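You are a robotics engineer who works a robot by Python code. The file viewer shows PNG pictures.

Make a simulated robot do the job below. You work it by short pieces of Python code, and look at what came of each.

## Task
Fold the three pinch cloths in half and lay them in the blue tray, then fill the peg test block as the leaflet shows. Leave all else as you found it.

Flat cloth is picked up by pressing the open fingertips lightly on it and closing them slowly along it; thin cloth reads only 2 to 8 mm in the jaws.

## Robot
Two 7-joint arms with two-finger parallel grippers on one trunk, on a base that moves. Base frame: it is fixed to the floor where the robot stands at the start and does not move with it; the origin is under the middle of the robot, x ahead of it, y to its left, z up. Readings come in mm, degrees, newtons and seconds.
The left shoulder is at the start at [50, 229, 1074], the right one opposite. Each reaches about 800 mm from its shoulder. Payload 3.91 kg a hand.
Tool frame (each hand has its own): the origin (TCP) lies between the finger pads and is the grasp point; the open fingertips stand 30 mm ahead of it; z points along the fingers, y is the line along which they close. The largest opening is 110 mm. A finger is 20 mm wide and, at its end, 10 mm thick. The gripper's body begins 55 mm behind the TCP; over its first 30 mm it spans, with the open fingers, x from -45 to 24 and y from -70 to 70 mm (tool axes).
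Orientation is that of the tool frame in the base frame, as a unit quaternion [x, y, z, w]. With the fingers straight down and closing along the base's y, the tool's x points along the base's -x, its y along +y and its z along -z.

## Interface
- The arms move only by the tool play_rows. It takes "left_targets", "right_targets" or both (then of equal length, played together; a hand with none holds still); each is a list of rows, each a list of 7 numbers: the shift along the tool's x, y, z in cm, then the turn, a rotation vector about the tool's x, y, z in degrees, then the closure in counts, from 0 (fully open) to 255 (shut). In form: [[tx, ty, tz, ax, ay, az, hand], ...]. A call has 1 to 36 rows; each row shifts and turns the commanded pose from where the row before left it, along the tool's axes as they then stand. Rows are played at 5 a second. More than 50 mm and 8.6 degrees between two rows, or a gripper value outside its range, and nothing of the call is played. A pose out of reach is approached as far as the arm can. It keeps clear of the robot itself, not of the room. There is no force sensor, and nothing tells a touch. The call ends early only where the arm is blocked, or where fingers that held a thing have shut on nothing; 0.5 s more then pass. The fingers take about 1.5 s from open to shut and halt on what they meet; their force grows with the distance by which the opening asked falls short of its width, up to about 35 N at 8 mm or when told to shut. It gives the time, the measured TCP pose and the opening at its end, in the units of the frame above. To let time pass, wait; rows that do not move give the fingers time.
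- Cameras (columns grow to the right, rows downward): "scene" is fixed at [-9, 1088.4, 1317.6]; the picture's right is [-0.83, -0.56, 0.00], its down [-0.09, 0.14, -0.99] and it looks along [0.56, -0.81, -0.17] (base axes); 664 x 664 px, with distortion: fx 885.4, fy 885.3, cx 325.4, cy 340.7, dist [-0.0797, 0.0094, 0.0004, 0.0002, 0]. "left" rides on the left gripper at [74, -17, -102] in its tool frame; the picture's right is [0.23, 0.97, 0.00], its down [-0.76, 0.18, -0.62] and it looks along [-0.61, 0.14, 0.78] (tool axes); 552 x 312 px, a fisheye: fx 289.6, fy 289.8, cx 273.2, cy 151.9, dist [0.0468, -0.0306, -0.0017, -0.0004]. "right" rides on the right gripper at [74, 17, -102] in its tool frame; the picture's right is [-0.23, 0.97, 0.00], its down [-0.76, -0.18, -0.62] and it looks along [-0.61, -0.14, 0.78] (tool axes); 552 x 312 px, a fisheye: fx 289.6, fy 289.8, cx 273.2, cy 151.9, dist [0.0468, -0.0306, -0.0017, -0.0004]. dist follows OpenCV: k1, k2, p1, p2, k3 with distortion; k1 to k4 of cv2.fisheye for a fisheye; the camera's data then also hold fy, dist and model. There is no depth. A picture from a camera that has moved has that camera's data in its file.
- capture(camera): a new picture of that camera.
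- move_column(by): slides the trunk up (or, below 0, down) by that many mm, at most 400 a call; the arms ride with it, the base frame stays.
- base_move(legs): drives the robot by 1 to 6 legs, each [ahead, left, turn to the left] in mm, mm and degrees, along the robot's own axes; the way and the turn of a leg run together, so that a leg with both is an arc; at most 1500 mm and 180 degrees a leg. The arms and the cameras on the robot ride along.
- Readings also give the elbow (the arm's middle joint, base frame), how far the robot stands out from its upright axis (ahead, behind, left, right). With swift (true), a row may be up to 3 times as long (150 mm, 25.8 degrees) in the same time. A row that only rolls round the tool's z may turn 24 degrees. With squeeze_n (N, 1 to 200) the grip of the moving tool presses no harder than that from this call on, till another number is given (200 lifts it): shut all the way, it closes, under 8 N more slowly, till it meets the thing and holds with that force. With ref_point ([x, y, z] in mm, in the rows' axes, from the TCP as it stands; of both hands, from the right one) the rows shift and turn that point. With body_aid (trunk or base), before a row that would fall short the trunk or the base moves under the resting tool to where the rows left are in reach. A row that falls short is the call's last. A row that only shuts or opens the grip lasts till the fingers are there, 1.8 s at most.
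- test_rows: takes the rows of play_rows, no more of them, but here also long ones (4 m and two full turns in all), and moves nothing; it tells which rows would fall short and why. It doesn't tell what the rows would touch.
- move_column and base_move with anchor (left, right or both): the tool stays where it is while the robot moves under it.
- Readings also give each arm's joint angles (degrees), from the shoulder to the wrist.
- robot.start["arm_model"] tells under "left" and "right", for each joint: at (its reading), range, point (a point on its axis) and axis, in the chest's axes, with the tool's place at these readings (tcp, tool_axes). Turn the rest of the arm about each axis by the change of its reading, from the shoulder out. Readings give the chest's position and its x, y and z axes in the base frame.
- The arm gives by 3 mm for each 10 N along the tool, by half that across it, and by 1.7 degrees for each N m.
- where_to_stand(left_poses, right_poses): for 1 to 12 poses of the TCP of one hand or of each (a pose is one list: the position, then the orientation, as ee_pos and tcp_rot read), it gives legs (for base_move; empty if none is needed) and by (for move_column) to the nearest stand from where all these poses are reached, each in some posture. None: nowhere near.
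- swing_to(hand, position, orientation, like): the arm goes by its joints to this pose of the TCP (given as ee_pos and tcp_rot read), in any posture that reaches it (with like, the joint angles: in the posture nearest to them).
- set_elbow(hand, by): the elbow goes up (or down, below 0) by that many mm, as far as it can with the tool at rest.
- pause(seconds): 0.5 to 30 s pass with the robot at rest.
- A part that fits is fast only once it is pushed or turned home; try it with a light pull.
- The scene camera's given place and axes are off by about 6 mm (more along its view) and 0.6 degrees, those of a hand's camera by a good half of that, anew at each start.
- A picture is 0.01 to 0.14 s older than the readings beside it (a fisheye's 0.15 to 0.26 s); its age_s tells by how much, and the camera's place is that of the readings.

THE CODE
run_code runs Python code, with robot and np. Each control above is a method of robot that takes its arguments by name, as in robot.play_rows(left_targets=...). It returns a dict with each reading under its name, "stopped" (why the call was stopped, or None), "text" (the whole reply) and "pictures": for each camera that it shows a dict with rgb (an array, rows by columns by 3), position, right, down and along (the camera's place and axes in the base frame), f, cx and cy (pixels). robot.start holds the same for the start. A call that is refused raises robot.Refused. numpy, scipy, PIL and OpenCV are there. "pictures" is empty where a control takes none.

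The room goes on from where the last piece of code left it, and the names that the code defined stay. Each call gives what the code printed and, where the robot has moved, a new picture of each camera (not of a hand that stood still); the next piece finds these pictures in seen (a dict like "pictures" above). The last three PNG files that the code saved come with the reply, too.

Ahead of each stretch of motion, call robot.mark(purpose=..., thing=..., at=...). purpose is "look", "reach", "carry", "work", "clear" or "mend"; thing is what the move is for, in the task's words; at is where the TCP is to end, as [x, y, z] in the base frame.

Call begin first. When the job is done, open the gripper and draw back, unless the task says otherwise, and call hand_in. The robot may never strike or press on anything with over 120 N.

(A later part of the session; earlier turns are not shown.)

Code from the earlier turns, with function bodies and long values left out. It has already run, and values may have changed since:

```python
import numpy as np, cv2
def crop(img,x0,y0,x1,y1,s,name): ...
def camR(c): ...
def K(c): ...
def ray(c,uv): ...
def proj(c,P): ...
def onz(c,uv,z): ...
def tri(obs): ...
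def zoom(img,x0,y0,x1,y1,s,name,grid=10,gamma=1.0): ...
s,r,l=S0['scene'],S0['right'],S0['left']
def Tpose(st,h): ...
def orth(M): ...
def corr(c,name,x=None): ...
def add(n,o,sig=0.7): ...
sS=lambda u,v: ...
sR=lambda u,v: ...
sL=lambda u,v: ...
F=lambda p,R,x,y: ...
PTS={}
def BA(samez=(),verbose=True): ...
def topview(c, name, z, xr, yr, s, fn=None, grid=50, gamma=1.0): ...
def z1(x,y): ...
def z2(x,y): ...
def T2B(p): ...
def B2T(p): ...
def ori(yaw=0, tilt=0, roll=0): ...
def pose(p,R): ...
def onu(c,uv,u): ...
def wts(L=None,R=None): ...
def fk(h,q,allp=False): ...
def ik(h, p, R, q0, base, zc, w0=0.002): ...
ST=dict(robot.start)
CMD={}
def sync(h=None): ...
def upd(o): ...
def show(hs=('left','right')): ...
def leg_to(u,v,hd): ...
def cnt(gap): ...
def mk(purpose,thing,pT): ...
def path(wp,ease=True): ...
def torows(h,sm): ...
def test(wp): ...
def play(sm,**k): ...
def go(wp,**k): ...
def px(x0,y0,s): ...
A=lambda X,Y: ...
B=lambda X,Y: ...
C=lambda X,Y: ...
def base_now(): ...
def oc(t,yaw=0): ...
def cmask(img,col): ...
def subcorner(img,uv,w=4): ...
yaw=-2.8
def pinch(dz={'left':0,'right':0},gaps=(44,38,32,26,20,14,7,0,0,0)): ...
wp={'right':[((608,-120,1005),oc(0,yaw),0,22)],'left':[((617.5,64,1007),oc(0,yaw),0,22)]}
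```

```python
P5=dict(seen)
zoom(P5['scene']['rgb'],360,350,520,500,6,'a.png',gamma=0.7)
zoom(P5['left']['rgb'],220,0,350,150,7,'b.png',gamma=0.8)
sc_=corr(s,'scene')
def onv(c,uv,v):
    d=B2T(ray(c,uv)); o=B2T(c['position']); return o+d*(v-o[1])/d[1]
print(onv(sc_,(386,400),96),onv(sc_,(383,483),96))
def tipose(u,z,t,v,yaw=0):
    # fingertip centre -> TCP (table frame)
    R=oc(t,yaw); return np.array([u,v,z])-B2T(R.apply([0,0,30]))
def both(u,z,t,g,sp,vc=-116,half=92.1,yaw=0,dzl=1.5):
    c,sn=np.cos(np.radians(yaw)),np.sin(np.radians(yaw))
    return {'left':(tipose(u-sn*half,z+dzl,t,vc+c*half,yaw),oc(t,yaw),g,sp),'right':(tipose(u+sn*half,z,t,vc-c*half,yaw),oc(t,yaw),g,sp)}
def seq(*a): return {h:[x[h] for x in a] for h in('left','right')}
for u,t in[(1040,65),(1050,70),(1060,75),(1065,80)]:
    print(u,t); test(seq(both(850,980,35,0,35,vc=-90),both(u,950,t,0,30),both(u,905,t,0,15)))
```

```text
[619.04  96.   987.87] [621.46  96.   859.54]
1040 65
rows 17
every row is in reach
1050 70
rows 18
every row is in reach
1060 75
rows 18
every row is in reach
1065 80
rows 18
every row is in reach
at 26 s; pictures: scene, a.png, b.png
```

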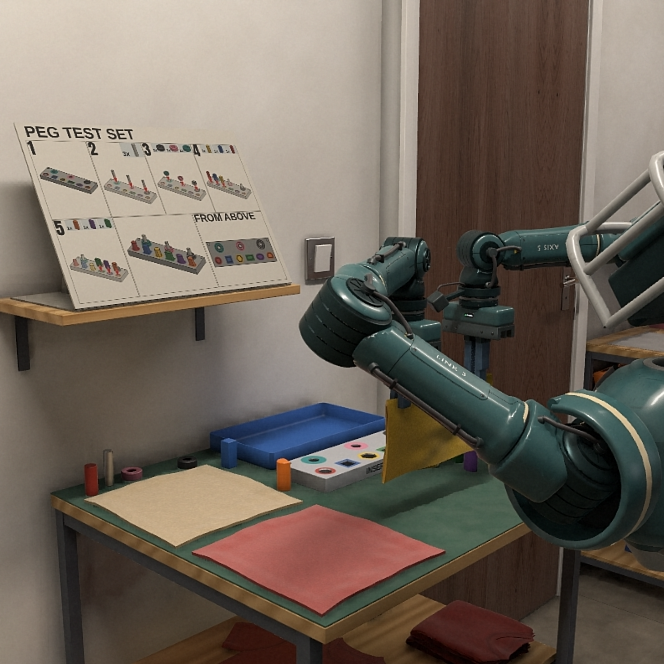

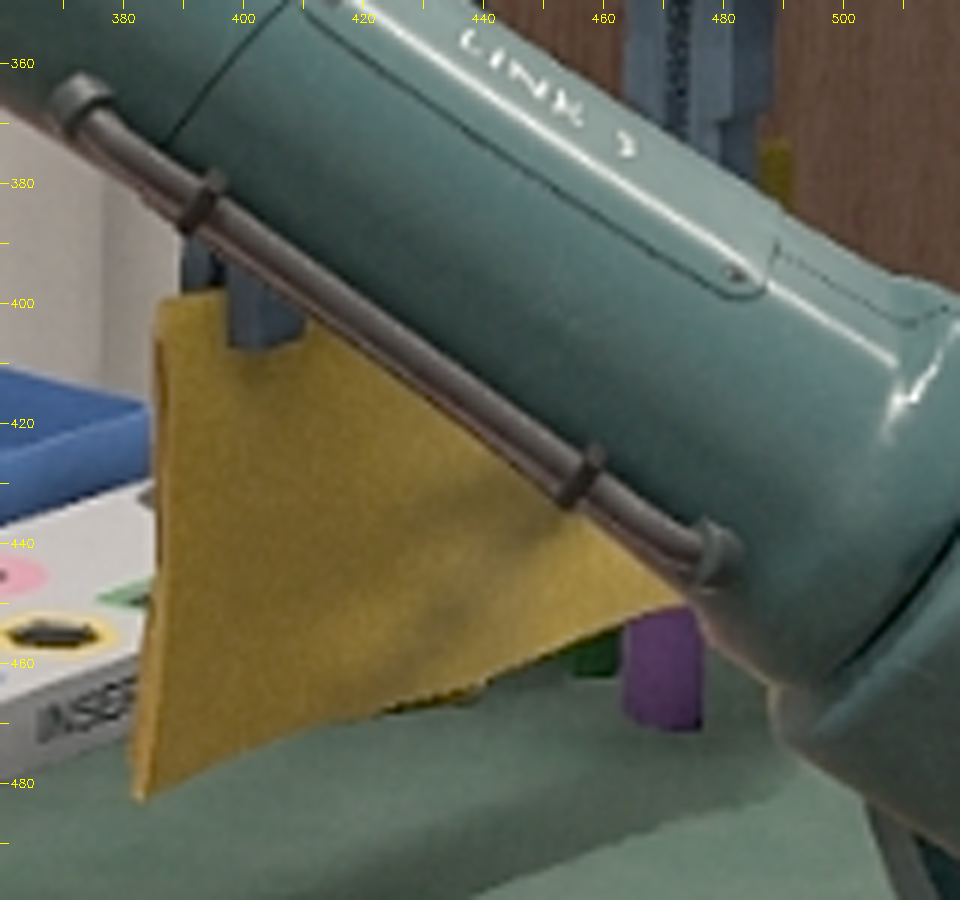

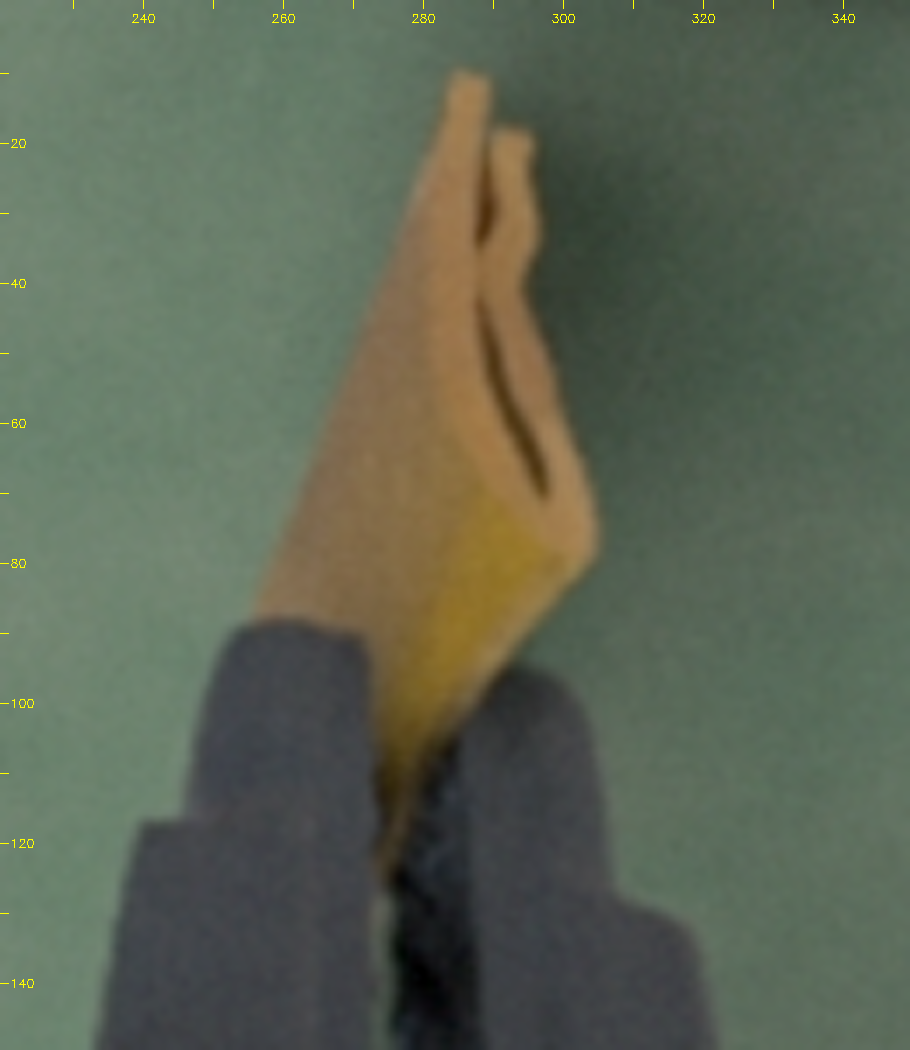

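```python
wp=seq(both(760,986,20,0,30,vc=-45,yaw=-2),both(900,975,46,0,30,vc=-98,yaw=-0.5),both(1048,935,70,0,24))
mk('carry','yellow pinch cloth',wp['right'][-1][0])
o=go(wp); show()
```

```text
t 29.4 base T [213.3  -44.39] -4.0 chest z 984.8 stopped None out [850.0, 300.0, 300.0, 300.0]
left T [1019.34  -24.44  947.5 ] err [-0.47 -0.54  0.74] [ 0.25 -0.26 -0.22] gap 4.2 q [100.1, -3.5, -119.6, 29.6, 58.7, -35.1, -20.3] elbow [ 580.  125. 1029.]
right T [1019.49 -206.46  945.  ] err [-0.32  1.64 -0.26] [-0.11  0.35  0.09] gap 4.0 q [100.7, 1.5, -123.8, 29.5, -105.6, 23.1, -35.7] elbow [ 553. -288. 1031.]
at 30 s; pictures: scene, right, left
```

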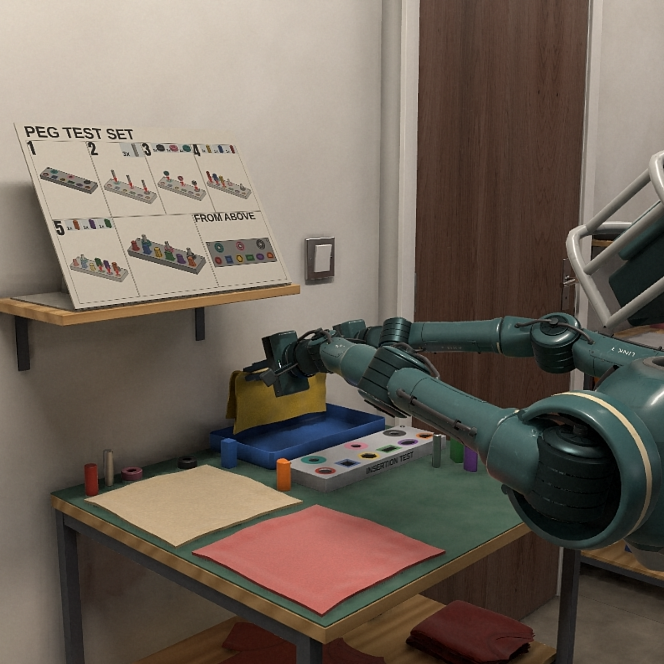

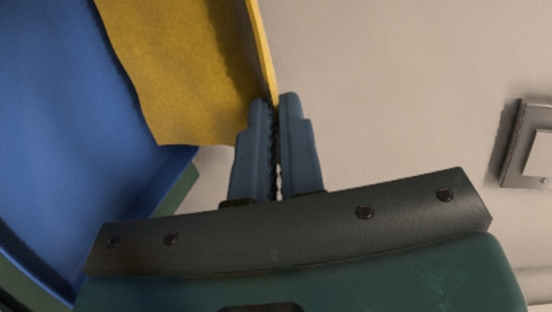

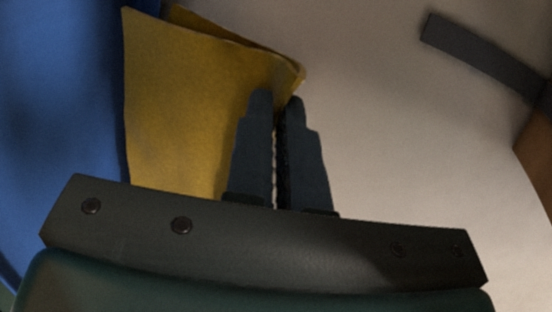

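```python
P6=dict(seen)
zoom(P6['scene']['rgb'],200,340,400,480,7,'a.png',gamma=0.7)
zoom(P6['left']['rgb'],60,0,330,200,5,'b.png',gamma=0.6)
rc=corr(P6['right'],'right'); lc=corr(P6['left'],'left')
print(onv(rc,(159,145),-241), onv(lc,(122,7),9))
print(tri([(sc_,(238,435)),(lc,(122,7))]), B2T(tri([(sc_,(238,435)),(lc,(122,7))])[0]))
print(B2T(tri([(sc_,(326,410)),(rc,(159,145))])[0]))
```

```text
[1055.64 -241.    815.94] [1045.27    9.    838.65]
(array([1045.66, -159.12,  822.13]), [array([-1.4, -0.8]), array([-3.9,  2.8])]) [1057.69    2.72  822.13]
[1048.47 -235.71  824.97]
at 30 s; pictures: a.png, b.png
```

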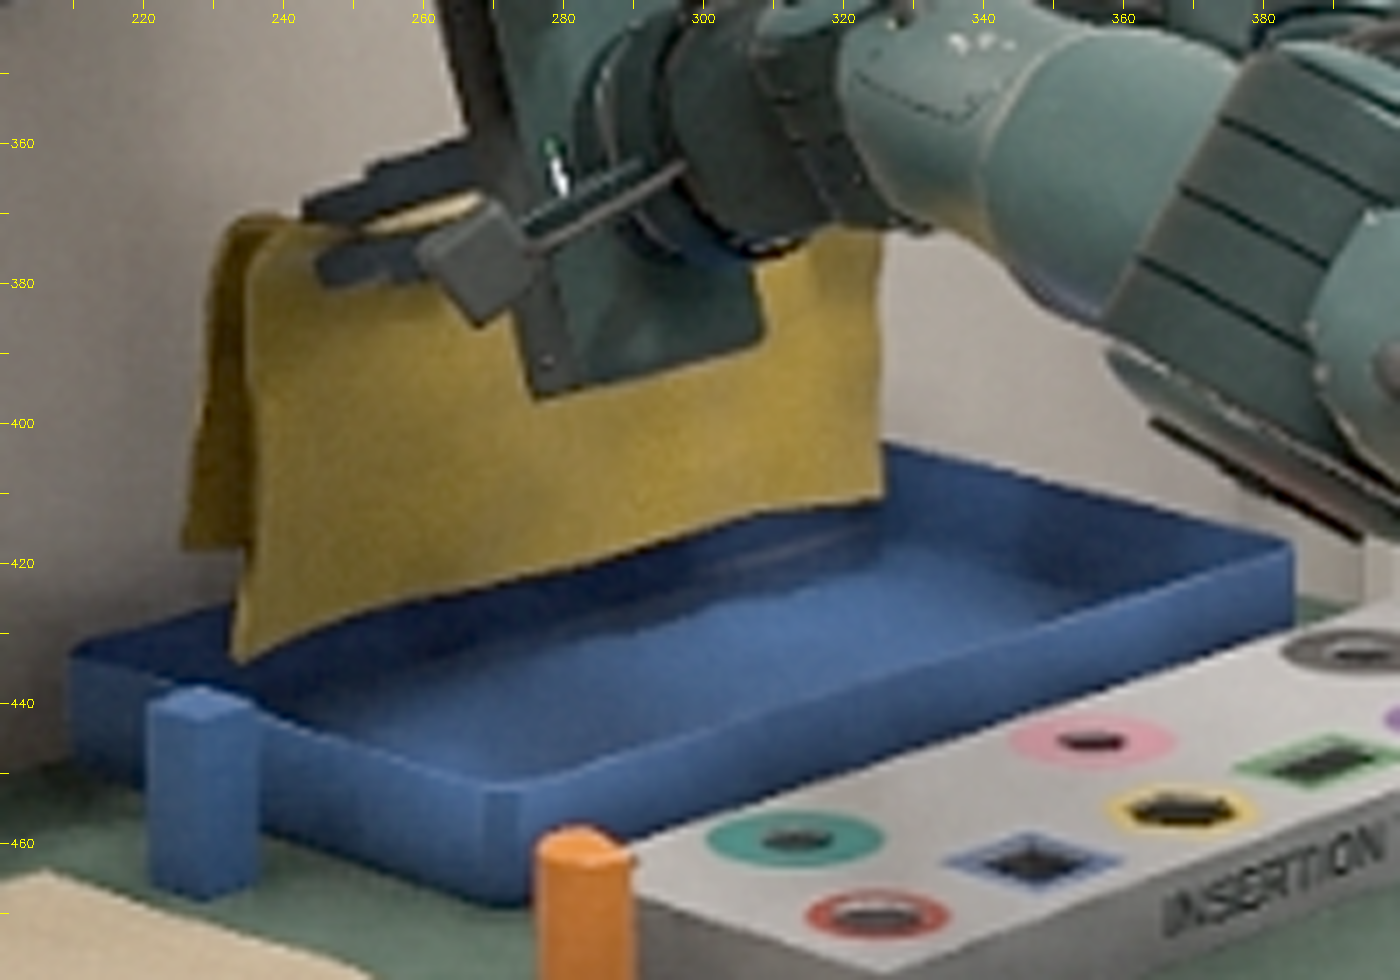

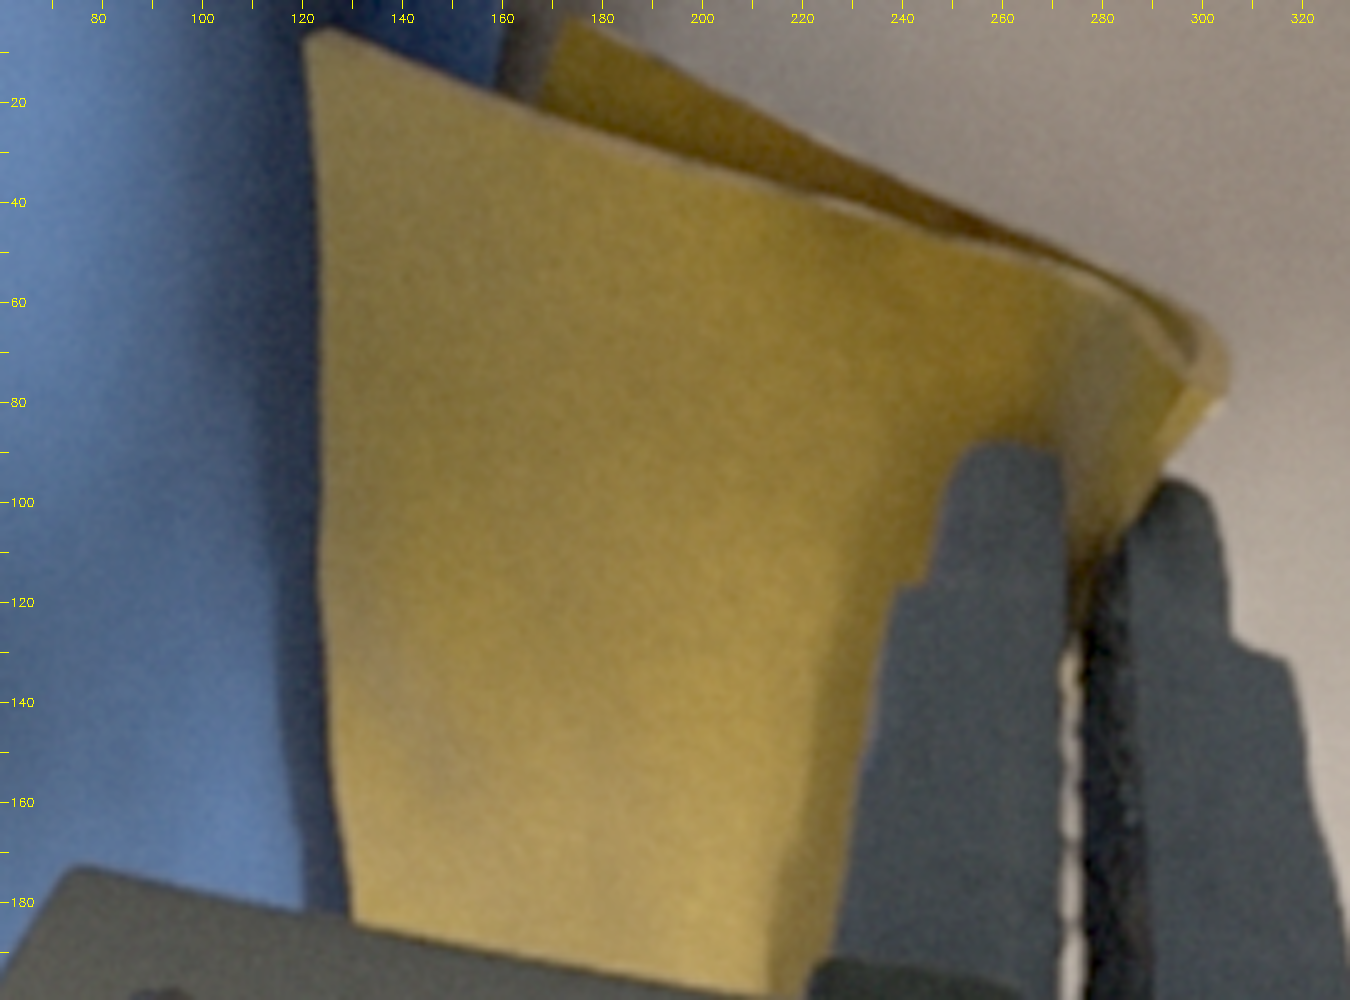

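```python
wp=seq(both(1058,912,75,0,12),both(1032,889,66,0,14),both(1003,861,54,0,14),both(979,833,42,0,14),both(962,816,32,0,12))
test(wp)
mk('carry','yellow pinch cloth',wp['right'][-1][0])
o=go(wp); show()
zoom(robot.capture(camera='scene')['pictures']['scene']['rgb'],200,360,400,480,7,'a.png',gamma=0.7)
```

```text
rows 12
every row is in reach
t 34.2 base T [213.3  -44.39] -4.0 chest z 984.0 stopped None out [770.0, 300.0, 300.0, 300.0]
left T [946.54 -22.86 843.5 ] err [0.44 1.04 0.56] [ 0.12 -0.64 -0.01] gap 4.2 q [95.3, -3.4, -104.6, 26.4, 86.1, -61.5, -51.8] elbow [ 582.  123. 1007.]
right T [ 946.27 -208.08  840.3 ] err [ 0.17  0.02 -1.14] [ 0.08 -0.04 -0.04] gap 4.0 q [95.4, 1.7, -107.2, 25.5, -83.8, 57.5, -67.8] elbow [ 556. -286. 1007.]
at 34 s; pictures: scene, right, left, a.png
```

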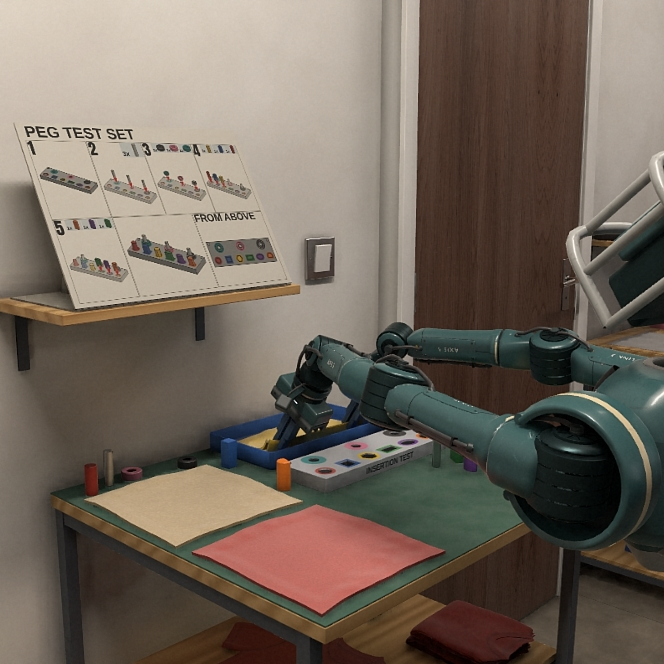

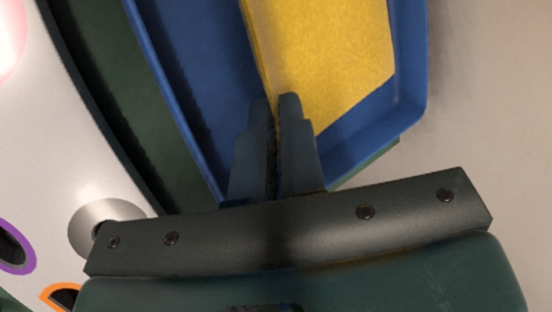

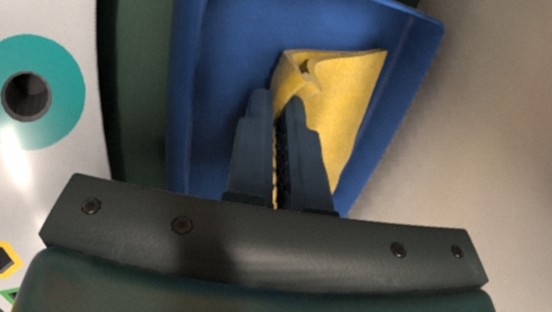

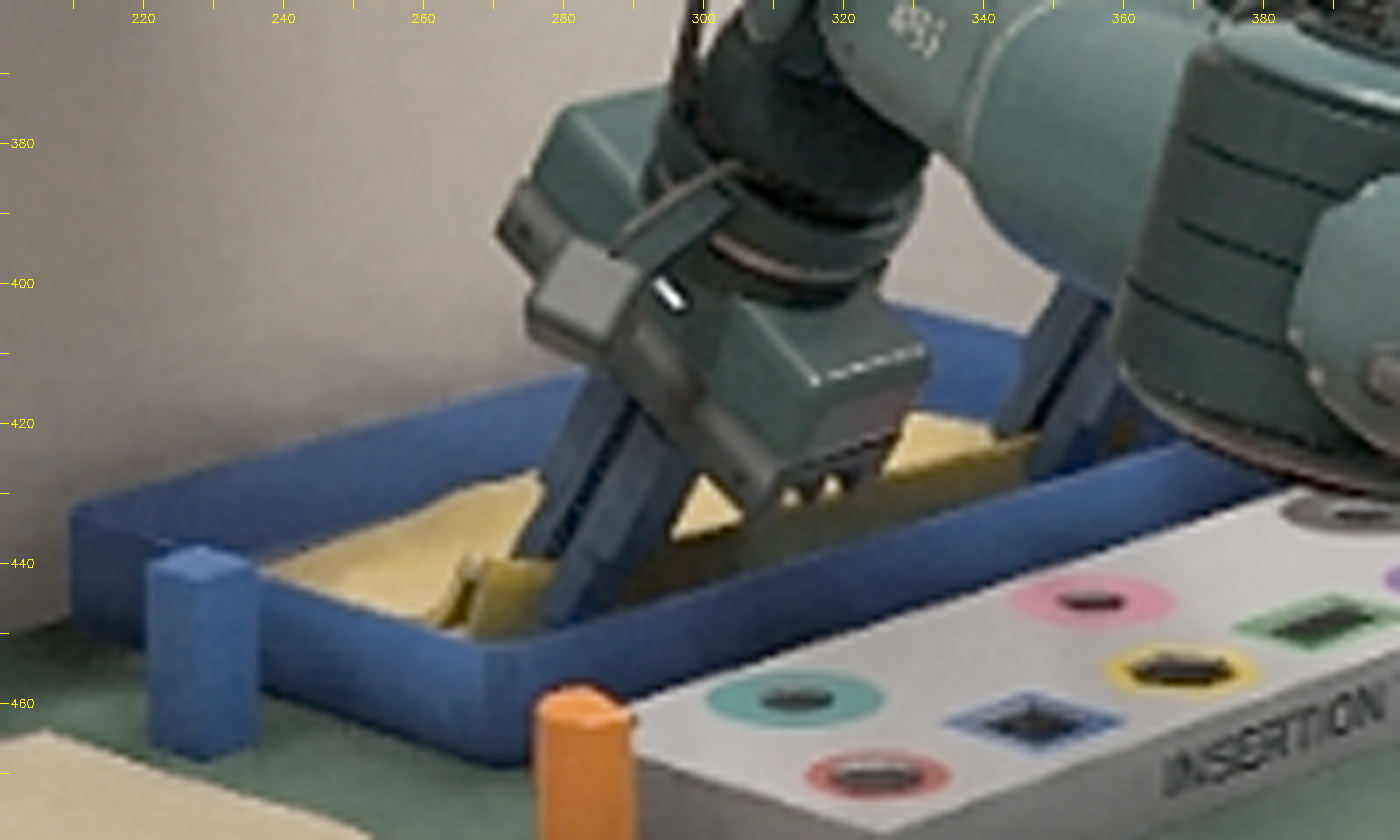

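```python
P7=dict(seen)
zoom(P7['left']['rgb'],150,0,450,220,5,'b.png',gamma=0.7)
rc=corr(P7['right'],'right'); lc=corr(P7['left'],'left')
print(B2T(onz(lc,(387,50),803)),B2T(onz(rc,(394,73),803)))
print('rim',B2T(onz(lc,(170,100),824)),B2T(onz(lc,(168,180),824)),B2T(onz(rc,(160,90),824)),B2T(onz(lc,(443,25),824)))
```

```text
[1066.23    7.55  803.  ] [1076.77 -234.37  803.  ]
rim [908.61  -7.57 824.  ] [907.79 -49.88 824.  ] [ 911.39 -165.63  824.  ] [1092.6    40.99  824.  ]
at 34 s; pictures: b.png
```

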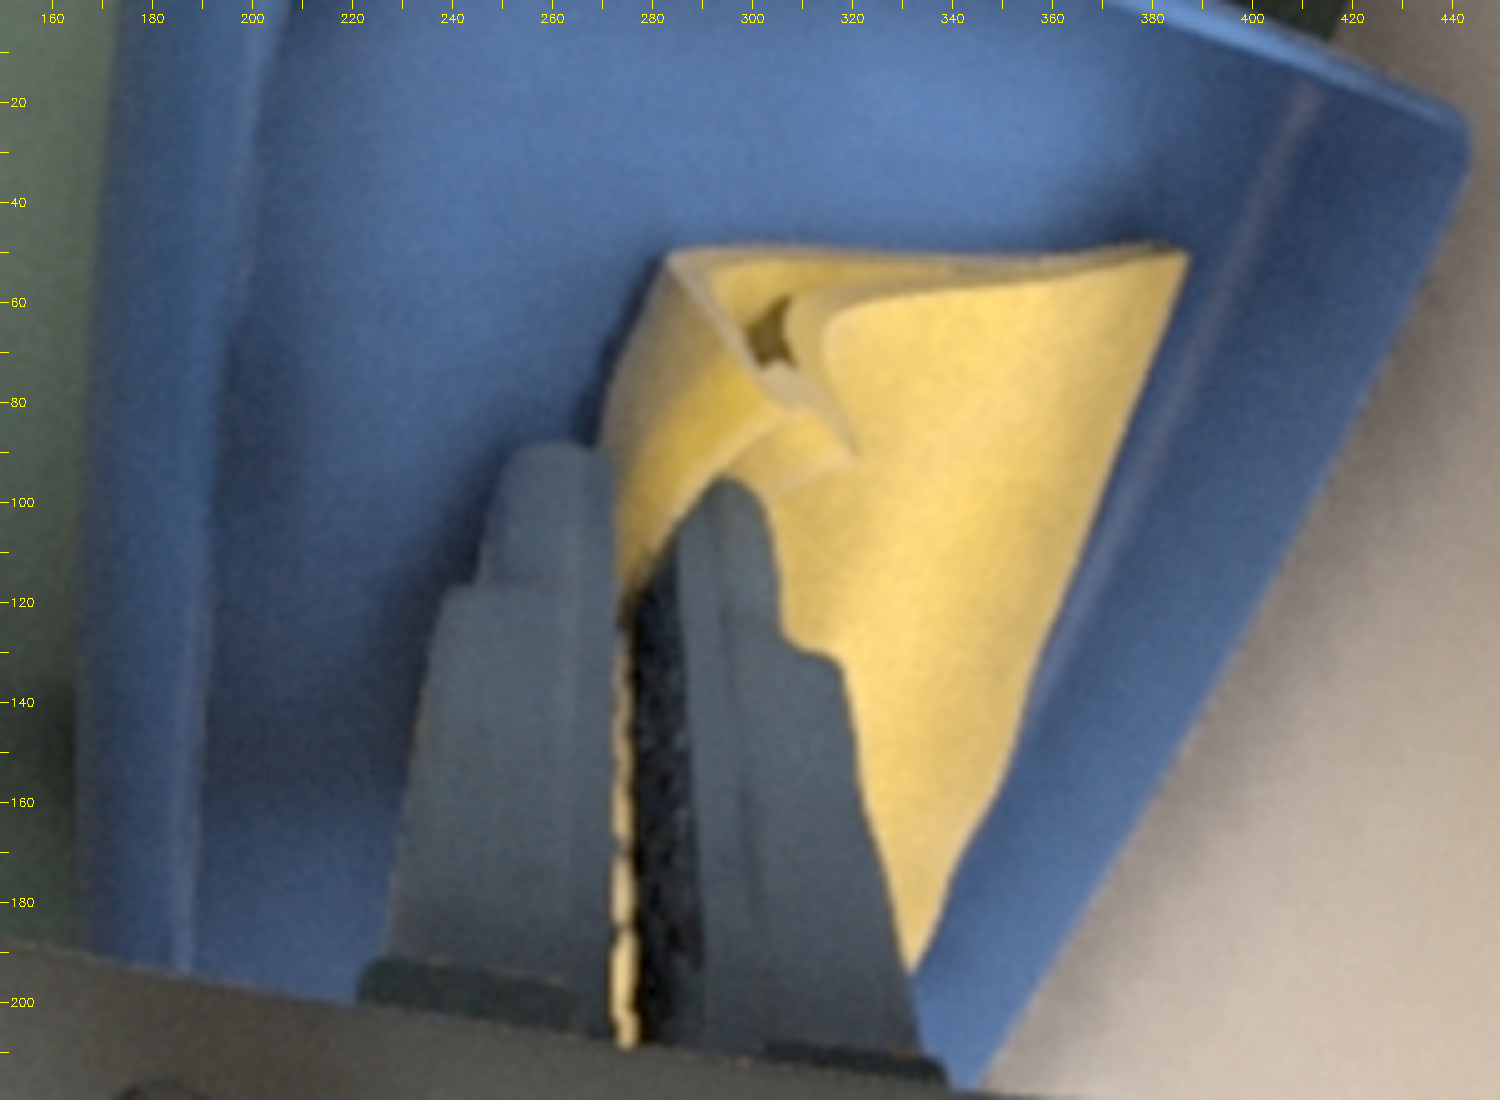

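```python
wp=seq(both(953,820,30,0,8))
mk('carry','yellow pinch cloth',wp['right'][-1][0])
o=go(wp)
def grip(g,hs=('left','right'),n=1,**k): return play({h:[(CMD[h][0],CMD[h][1],cnt(g))]*n for h in hs},**k)
wp=seq(both(937,850,30,15,12),both(880,905,24,30,30,vc=-100),both(700,915,4,50,35,vc=0))
mk('clear','yellow pinch cloth',wp['right'][-1][0])
o=grip(15)
o=go(wp); show()
zoom(robot.capture(camera='scene')['pictures']['scene']['rgb'],200,360,400,480,7,'a.png',gamma=0.7)
```

```text
t 39.6 base T [213.32 -44.49] -4.0 chest z 984.6 stopped None out [540.0, 300.0, 470.0, 340.0]
left T [697.01  92.12 945.8 ] err [-0.89  0.02 -0.63] [-0.   -0.63  0.44] gap 50.4 q [116.7, 38.2, -98.8, 95.2, 107.4, -93.8, -29.4] elbow [ 520.  341. 1097.]
right T [696.48 -92.03 944.1 ] err [-1.43  0.07 -0.83] [-0.19 -0.21 -0.05] gap 50.4 q [117.8, 12.4, -102.1, 78.8, -66.1, 88.0, -30.3] elbow [ 515. -341. 1124.]
at 40 s; pictures: scene, right, left, a.png
```

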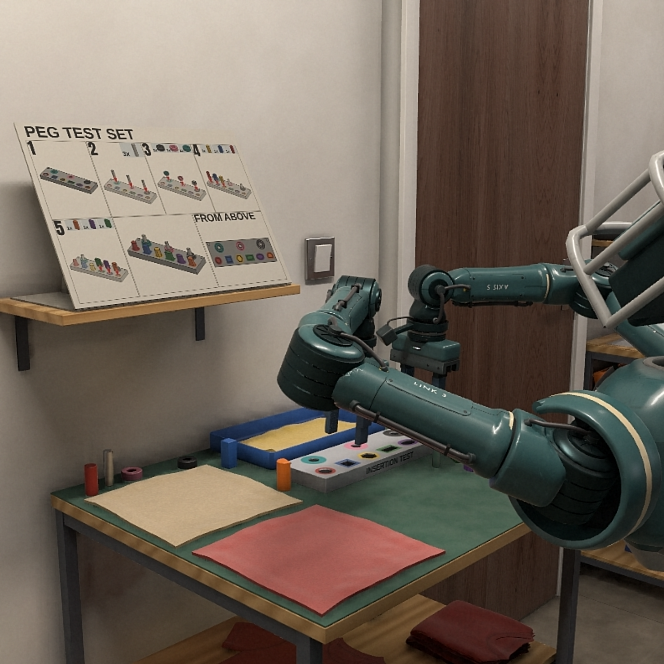

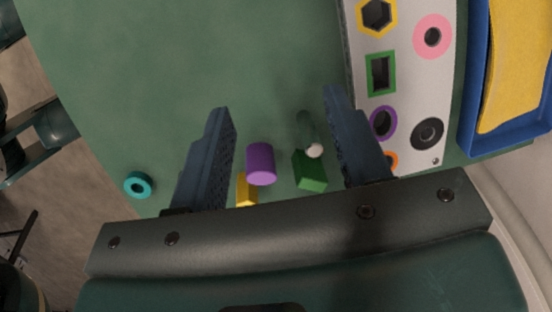

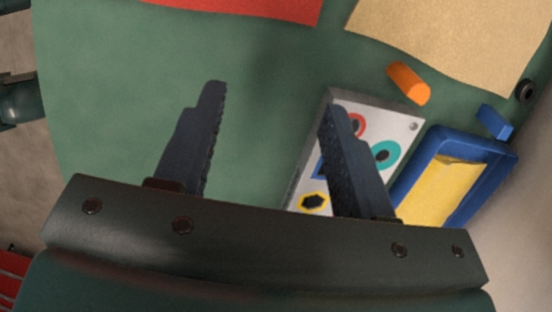

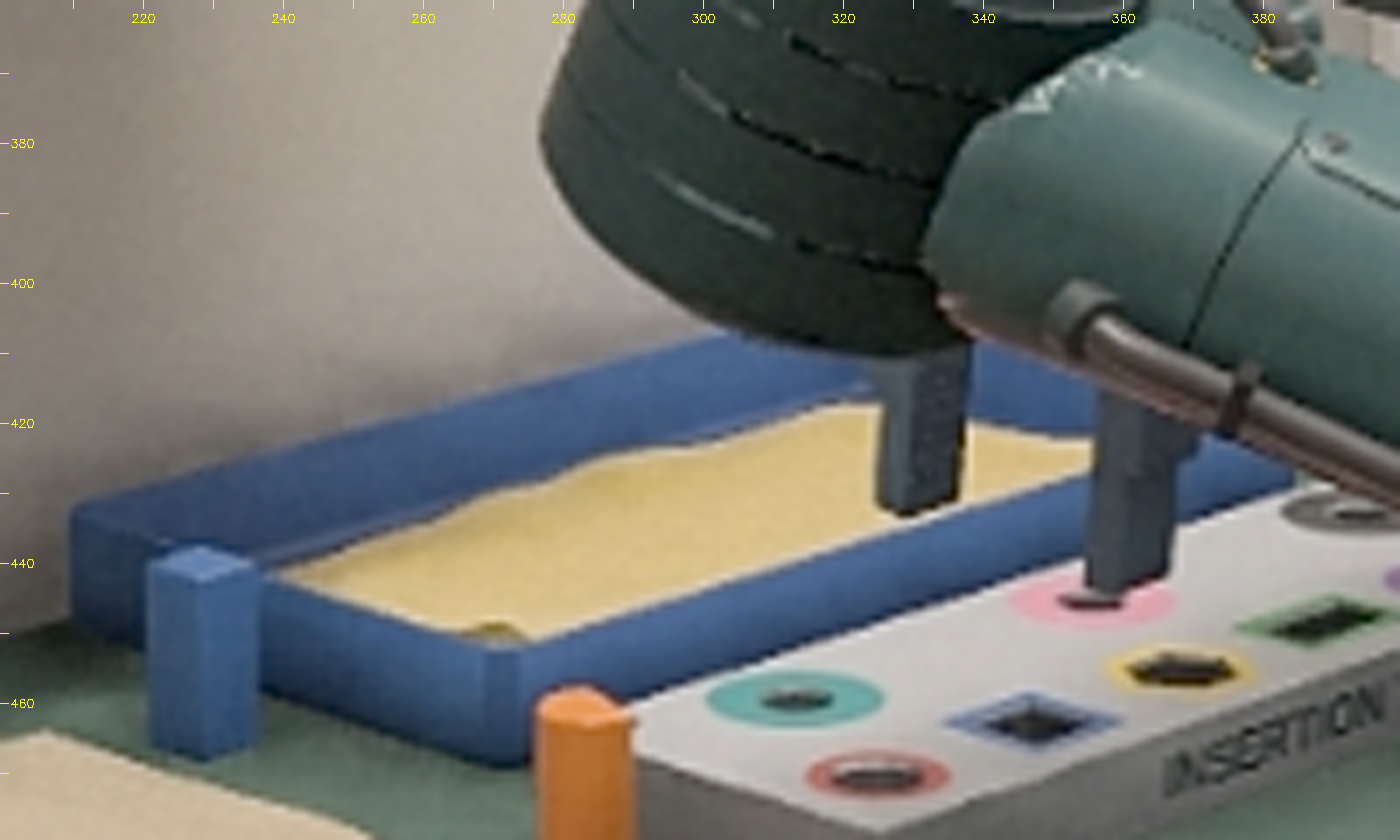

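```python
P8=dict(seen)
for n in ['redNL','redNR','redFL','redFR','tanNL','tanNR']: print(n,B2T(PTS[n]))
mk('reach','red pinch cloth',(617,148,860))
o=upd(robot.base_move(legs=[leg_to(212,120,-4)])); sync(); show()
P9=o['pictures']
yaw=-0.6
wp=seq(both(617,830,0,50,28,vc=239,yaw=yaw))
o=go(wp); show()
```

```text
redNL [490.2  367.36 798.98]
redNR [490.15 117.17 798.71]
redFL [741.39 363.95 798.79]
redFR [743.2  112.76 798.47]
tanNL [771.61 367.53 799.11]
tanNR [768.54 117.46 798.24]
t 41.7 base T [211.03 119.29] -3.8 chest z 984.5 stopped None out [540.0, 300.0, 470.0, 340.0]
left T [694.9  256.12 945.8 ] err [0. 0. 0.] [0. 0. 0.] gap 50.4 q [116.6, 38.2, -98.8, 95.2, 107.5, -93.9, -29.4] elbow [ 517.  506. 1097.]
right T [694.86  72.05 944.  ] err [0. 0. 0.] [0. 0. 0.] gap 50.4 q [117.7, 12.4, -102.1, 78.7, -66.1, 88.0, -30.5] elbow [ 513. -178. 1124.]
t 44.1 base T [211.09 119.6 ] -3.8 chest z 984.5 stopped None out [460.0, 300.0, 550.0, 300.0]
left T [619.18 330.82 861.9 ] err [ 1.21 -0.28  0.4 ] [-0.   -0.    0.07] gap 50.4 q [112.6, 58.0, -103.7, 117.5, 103.0, -89.6, -28.5] elbow [ 461.  586. 1050.]
right T [616.32 146.01 860.2 ] err [ 0.28 -0.9   0.2 ] [0.   0.   0.16] gap 50.4 q [112.5, 4.9, -103.5, 90.6, -67.3, 79.2, -12.8] elbow [ 531. -137. 1099.]
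at 44 s; pictures: scene, right, left
```

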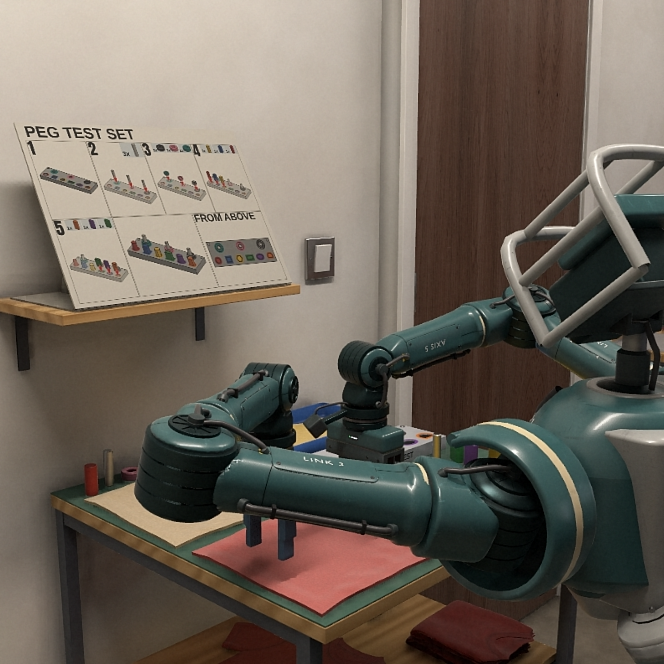

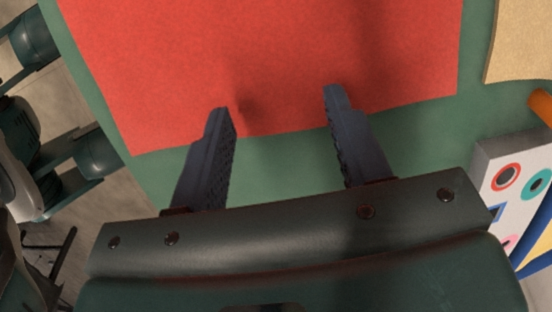

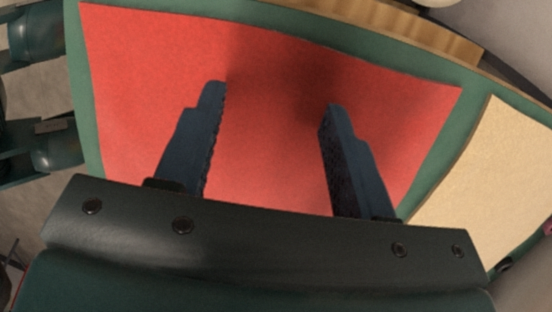

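```python
P10=dict(seen)
for nm,uv,z in [('left',(80,1),800),('left',(462,87),800),('right',(132,156),799),('right',(458,94),799)]:
    c=P10[nm]; u=subcorner(c['rgb'],uv) if uv[1]>8 else uv; print(nm,u,B2T(onz(corr(c,nm),u,z)))
```

```text
left (80, 1) [494.65 366.92 800.  ]
left [462.14  88.08] [745.93 360.93 800.  ]
right [131.25 155.98] [491.09 119.49 799.  ]
right [455.48  93.83] [741.13 115.43 799.  ]
at 44 s; pictures: none, as the robot has not moved
```

```python
yaw=-0.9
mk('reach','red pinch cloth',(616.5,147,826))
wp={'right':[((616.5,147,834),oc(0,yaw),50,20),((616.5,147,826),oc(0,yaw),50,5)],'left':[((619.4,331,835.5),oc(0,yaw),50,20),((619.4,331,827.5),oc(0,yaw),50,5)]}
o=go(wp); show()
ez={h:ST[h+'_ee_pos'][2]-CMD[h][0][2] for h in CMD}
if min(ez.values())>1.2:
    mk('work','red pinch cloth',(616.5,147,828))
    o=pinch({h:ez[h]-2.4 for h in ez},gaps=(44,38,32,26,20,14,7,0)); show()
```

```text
t 45.1 base T [211.09 119.6 ] -3.8 chest z 984.8 stopped None out [460.0, 300.0, 550.0, 300.0]
left T [619.73 331.21 830.6 ] err [0.33 0.21 3.1 ] [-0.01 -0.16 -0.28] gap 50.4 q [108.7, 58.4, -105.2, 118.5, 98.8, -86.1, -28.6] elbow [ 463.  588. 1037.]
right T [616.83 145.98 828.9 ] err [ 0.33 -1.02  2.9 ] [-0.    0.    0.04] gap 50.4 q [109.6, 4.4, -105.9, 91.4, -70.2, 76.1, -11.4] elbow [ 537. -135. 1084.]
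STOPPED clock: 47.4
left_ee_pos: [662.7, 231.9, 831.6]
left_tcp_rot: [0.766, 0.643, 0.002, 0.001]
left_finger_gap: 25.2
left_joint angles: [108.8, 58.3, -105.0, 118.6, 98.9, -86.3, -28.4]
left_elbow: [548.0, 510.2, 1037.1]
right_ee_pos: [631.3, 50.2, 829.4]
right_tcp_rot: [0.764, 0.645, 0.0, 0.001]
right_finger_gap: 24.8
right_joint angles: [109.8, 4.4, -105.8, 91.5, -70.1, 76.3, -11.2]
right_elbow: [509.2, -216.0, 1084.9]
left joints allow a turn about the tool's z of: [140.0, -200.0]
right joints allow a turn about the tool's z of: [220.0, -160.0]
trunk travel left (down, up): [-205.0, 298.0]
robot x, y, heading: [226.9, 85.9, -12.6]
stands out: [460.0, 300.0, 550.0, 300.0]
chest position: [225.3, 88.0, 984.4]
chest axes: [[0.9751, -0.2216, 0.0003], [0.2216, 0.9751, 0.0001], [-0.0003, 0.0, 1.0]]
stopped in row 4 (left hand): the held thing left the tool; the commanded pose is now the measured one
t 47.4 base T [211.09 119.6 ] -3.8 chest z 984.4 stopped stopped in row 4 (left hand): the held thing left the tool; the commanded pose is now the measured one out [460.0, 300.0, 550.0, 300.0]
left T [619.42 330.55 831.6 ] err [0. 0. 0.] [0. 0. 0.] gap 25.2 q [108.8, 58.3, -105.0, 118.6, 98.9, -86.3, -28.4] elbow [ 463.  588. 1037.]
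right T [616.19 146.19 829.4 ] err [0. 0. 0.] [0. 0. 0.] gap 24.8 q [109.8, 4.4, -105.8, 91.5, -70.1, 76.3, -11.2] elbow [ 536. -136. 1085.]
at 47 s; pictures: scene, right, left
```

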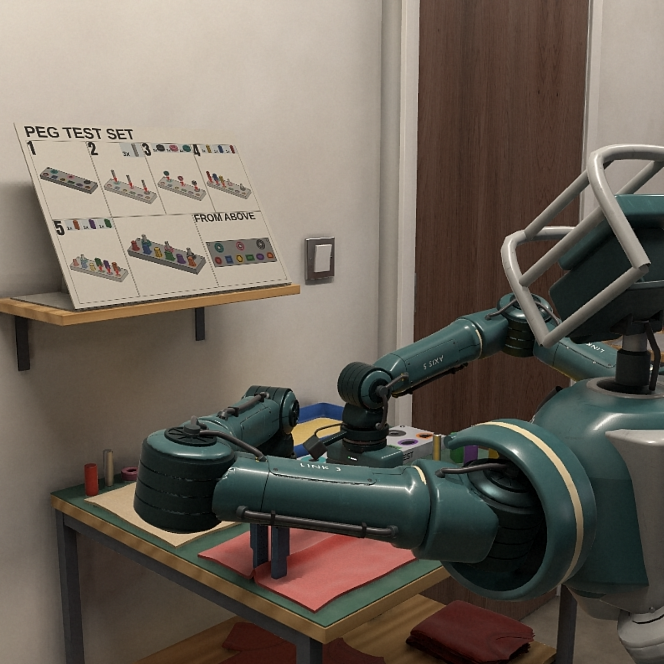

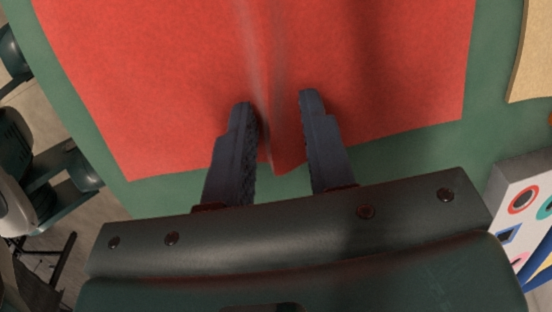

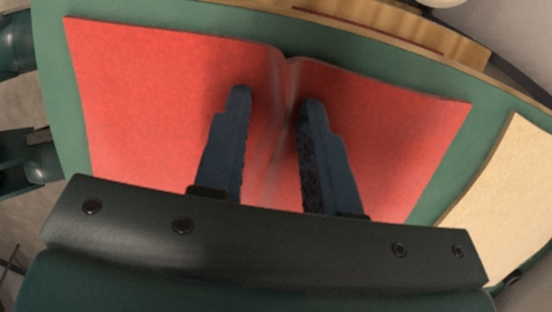

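```python
for h in CMD: CMD[h][2]=cnt(26)
mk('work','red pinch cloth',(616.5,147,828))
sm={h:[(CMD[h][0]+[0,0,-3.2],CMD[h][1],cnt(g)) for g in (26,19,12,0)] for h in CMD}
o=play(sm); show()
```

```text
t 49.3 base T [211.09 119.6 ] -3.8 chest z 984.6 stopped None out [460.0, 300.0, 550.0, 300.0]
left T [620.08 330.25 830.7 ] err [ 0.65 -0.3   2.3 ] [-0.01 -0.16  0.07] gap 4.2 q [108.5, 58.2, -105.0, 118.5, 98.6, -86.2, -28.4] elbow [ 465.  587. 1037.]
right T [615.86 146.34 828.5 ] err [-0.33  0.15  2.3 ] [ 0.07 -0.09  0.  ] gap 4.2 q [109.7, 4.5, -105.8, 91.6, -70.3, 76.0, -11.0] elbow [ 536. -136. 1084.]
at 49 s; pictures: scene, right, left
```

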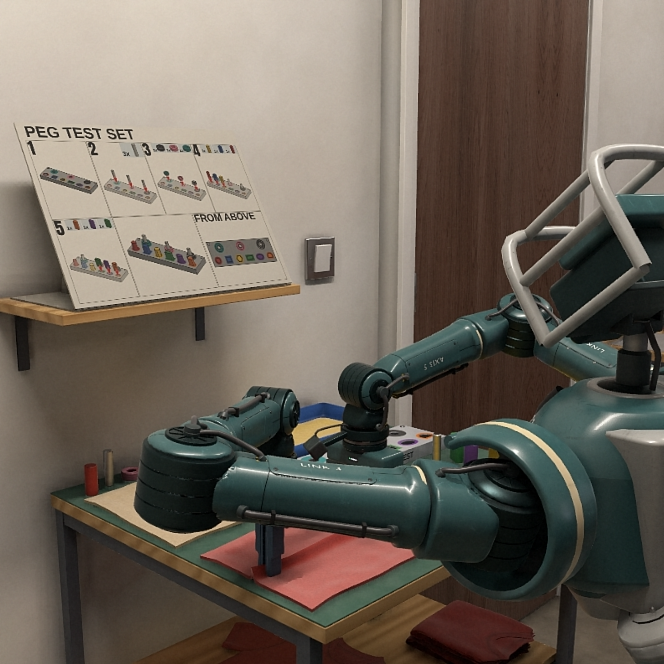

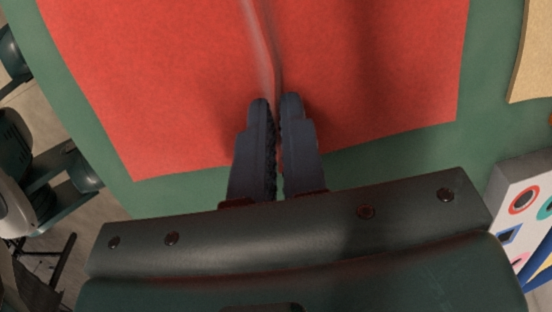

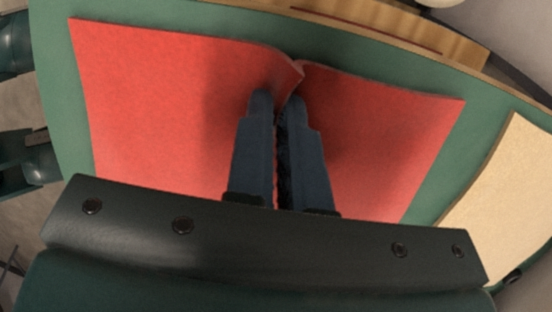

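```python
wp=seq(both(618,900,0,0,22,vc=238.3,yaw=-1),both(630,978,0,0,25,vc=200,yaw=-0.8))
mk('work','red pinch cloth',wp['right'][-1][0])
o=go(wp); show(); Pa=robot.capture(camera='left')['pictures']['left']
zoom(Pa['rgb'],220,0,350,150,7,'b.png',gamma=0.8)
if not o['stopped'] and min(ST['left_finger_gap'],ST['right_finger_gap'])>2:
    mk('carry','red pinch cloth',(630,-56,1008))
    o=upd(robot.base_move(legs=[leg_to(213,-44,-4)])); sync(); show()
```

```text
t 52.3 base T [211.09 119.6 ] -3.8 chest z 985.4 stopped None out [480.0, 300.0, 500.0, 320.0]
left T [ 632.18  292.56 1007.7 ] err [ 0.9   0.47 -1.8 ] [-0.07  0.09  0.11] gap 4.2 q [123.2, 45.5, -93.4, 101.0, 117.3, -105.0, -28.2] elbow [ 484.  539. 1111.]
right T [ 629.07  108.72 1006.6 ] err [ 0.36  0.81 -1.4 ] [-0.06  0.25 -0.06] gap 4.2 q [123.2, 9.3, -94.7, 80.3, -57.7, 96.4, -21.8] elbow [ 500. -159. 1153.]
t 55.5 base T [213.63 -42.62] -4.2 chest z 985.3 stopped None out [480.0, 300.0, 500.0, 320.0]
left T [ 633.54  126.92 1007.7 ] err [0. 0. 0.] [0. 0. 0.] gap 4.2 q [123.2, 45.6, -93.4, 101.2, 117.3, -105.0, -28.1] elbow [ 486.  375. 1111.]
right T [ 630.46  -57.12 1006.6 ] err [0. 0. 0.] [0. 0. 0.] gap 4.2 q [123.2, 9.3, -94.7, 80.3, -57.7, 96.4, -21.8] elbow [ 501. -324. 1153.]
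at 56 s; pictures: scene, right, left, b.png
```

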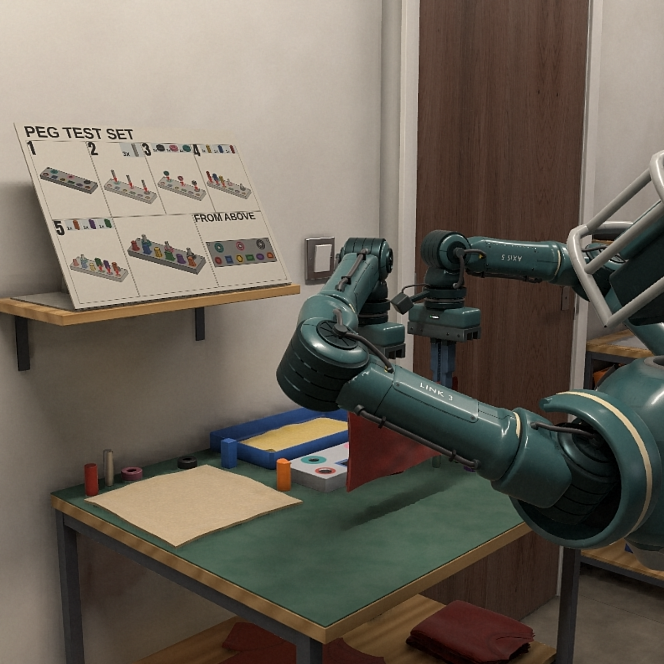

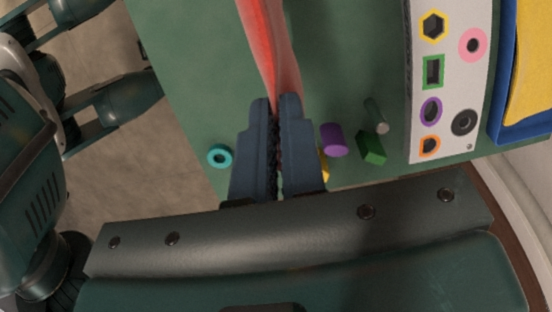

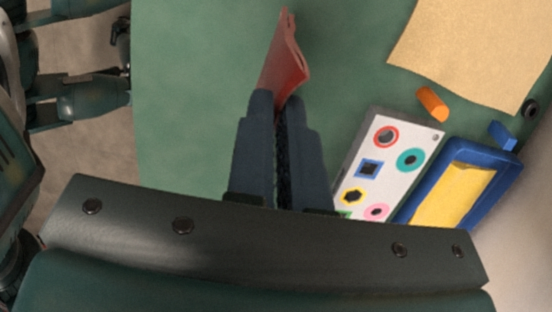

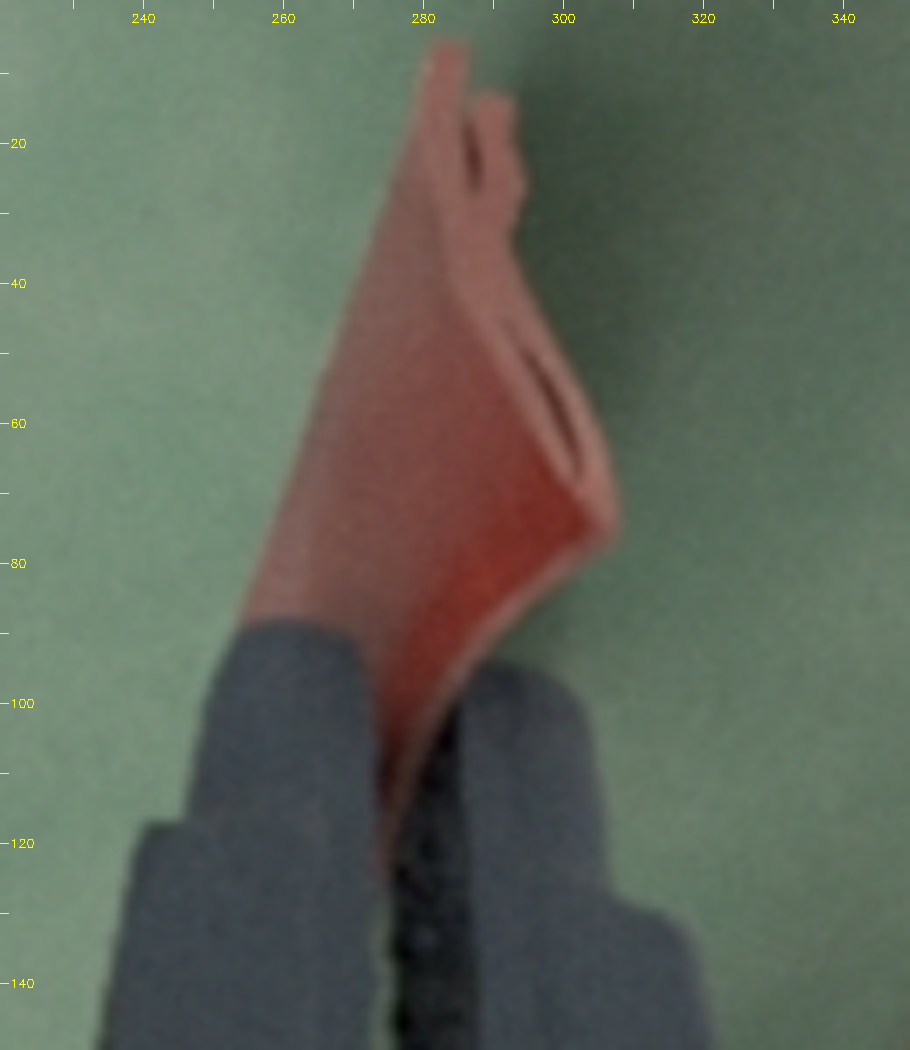

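```python
P11=dict(seen)
topview(P11['left'],'left',806,(880,1120),(-420,-60),3,'a.png')
wp=seq(both(760,986,20,0,30,vc=-20,yaw=-0.5),both(900,975,46,0,30,vc=-95,yaw=0),both(1050,940,71,0,24),both(1057,924,75,0,12))
mk('carry','red pinch cloth',wp['right'][-1][0])
o=go(wp); show()
zoom(robot.capture(camera='scene')['pictures']['scene']['rgb'],200,340,400,480,7,'b.png',gamma=0.7)
```

```text
t 59.9 base T [213.58 -42.93] -4.2 chest z 985.1 stopped None out [860.0, 300.0, 300.0, 300.0]
left T [1027.56  -25.9   932.6 ] err [-0.46 -2.   -0.66] [-0.01  0.04 -0.51] gap 4.2 q [94.4, -3.5, -110.4, 26.7, 40.2, -33.1, -13.9] elbow [ 582.  122. 1002.]
right T [1027.47 -207.05  931.9 ] err [-0.55  1.05  0.14] [0.2  0.25 0.04] gap 4.0 q [94.7, 0.7, -113.6, 25.3, -126.6, 20.3, -26.6] elbow [ 554. -284. 1003.]
at 61 s; pictures: scene, right, left, a.png, b.png
```

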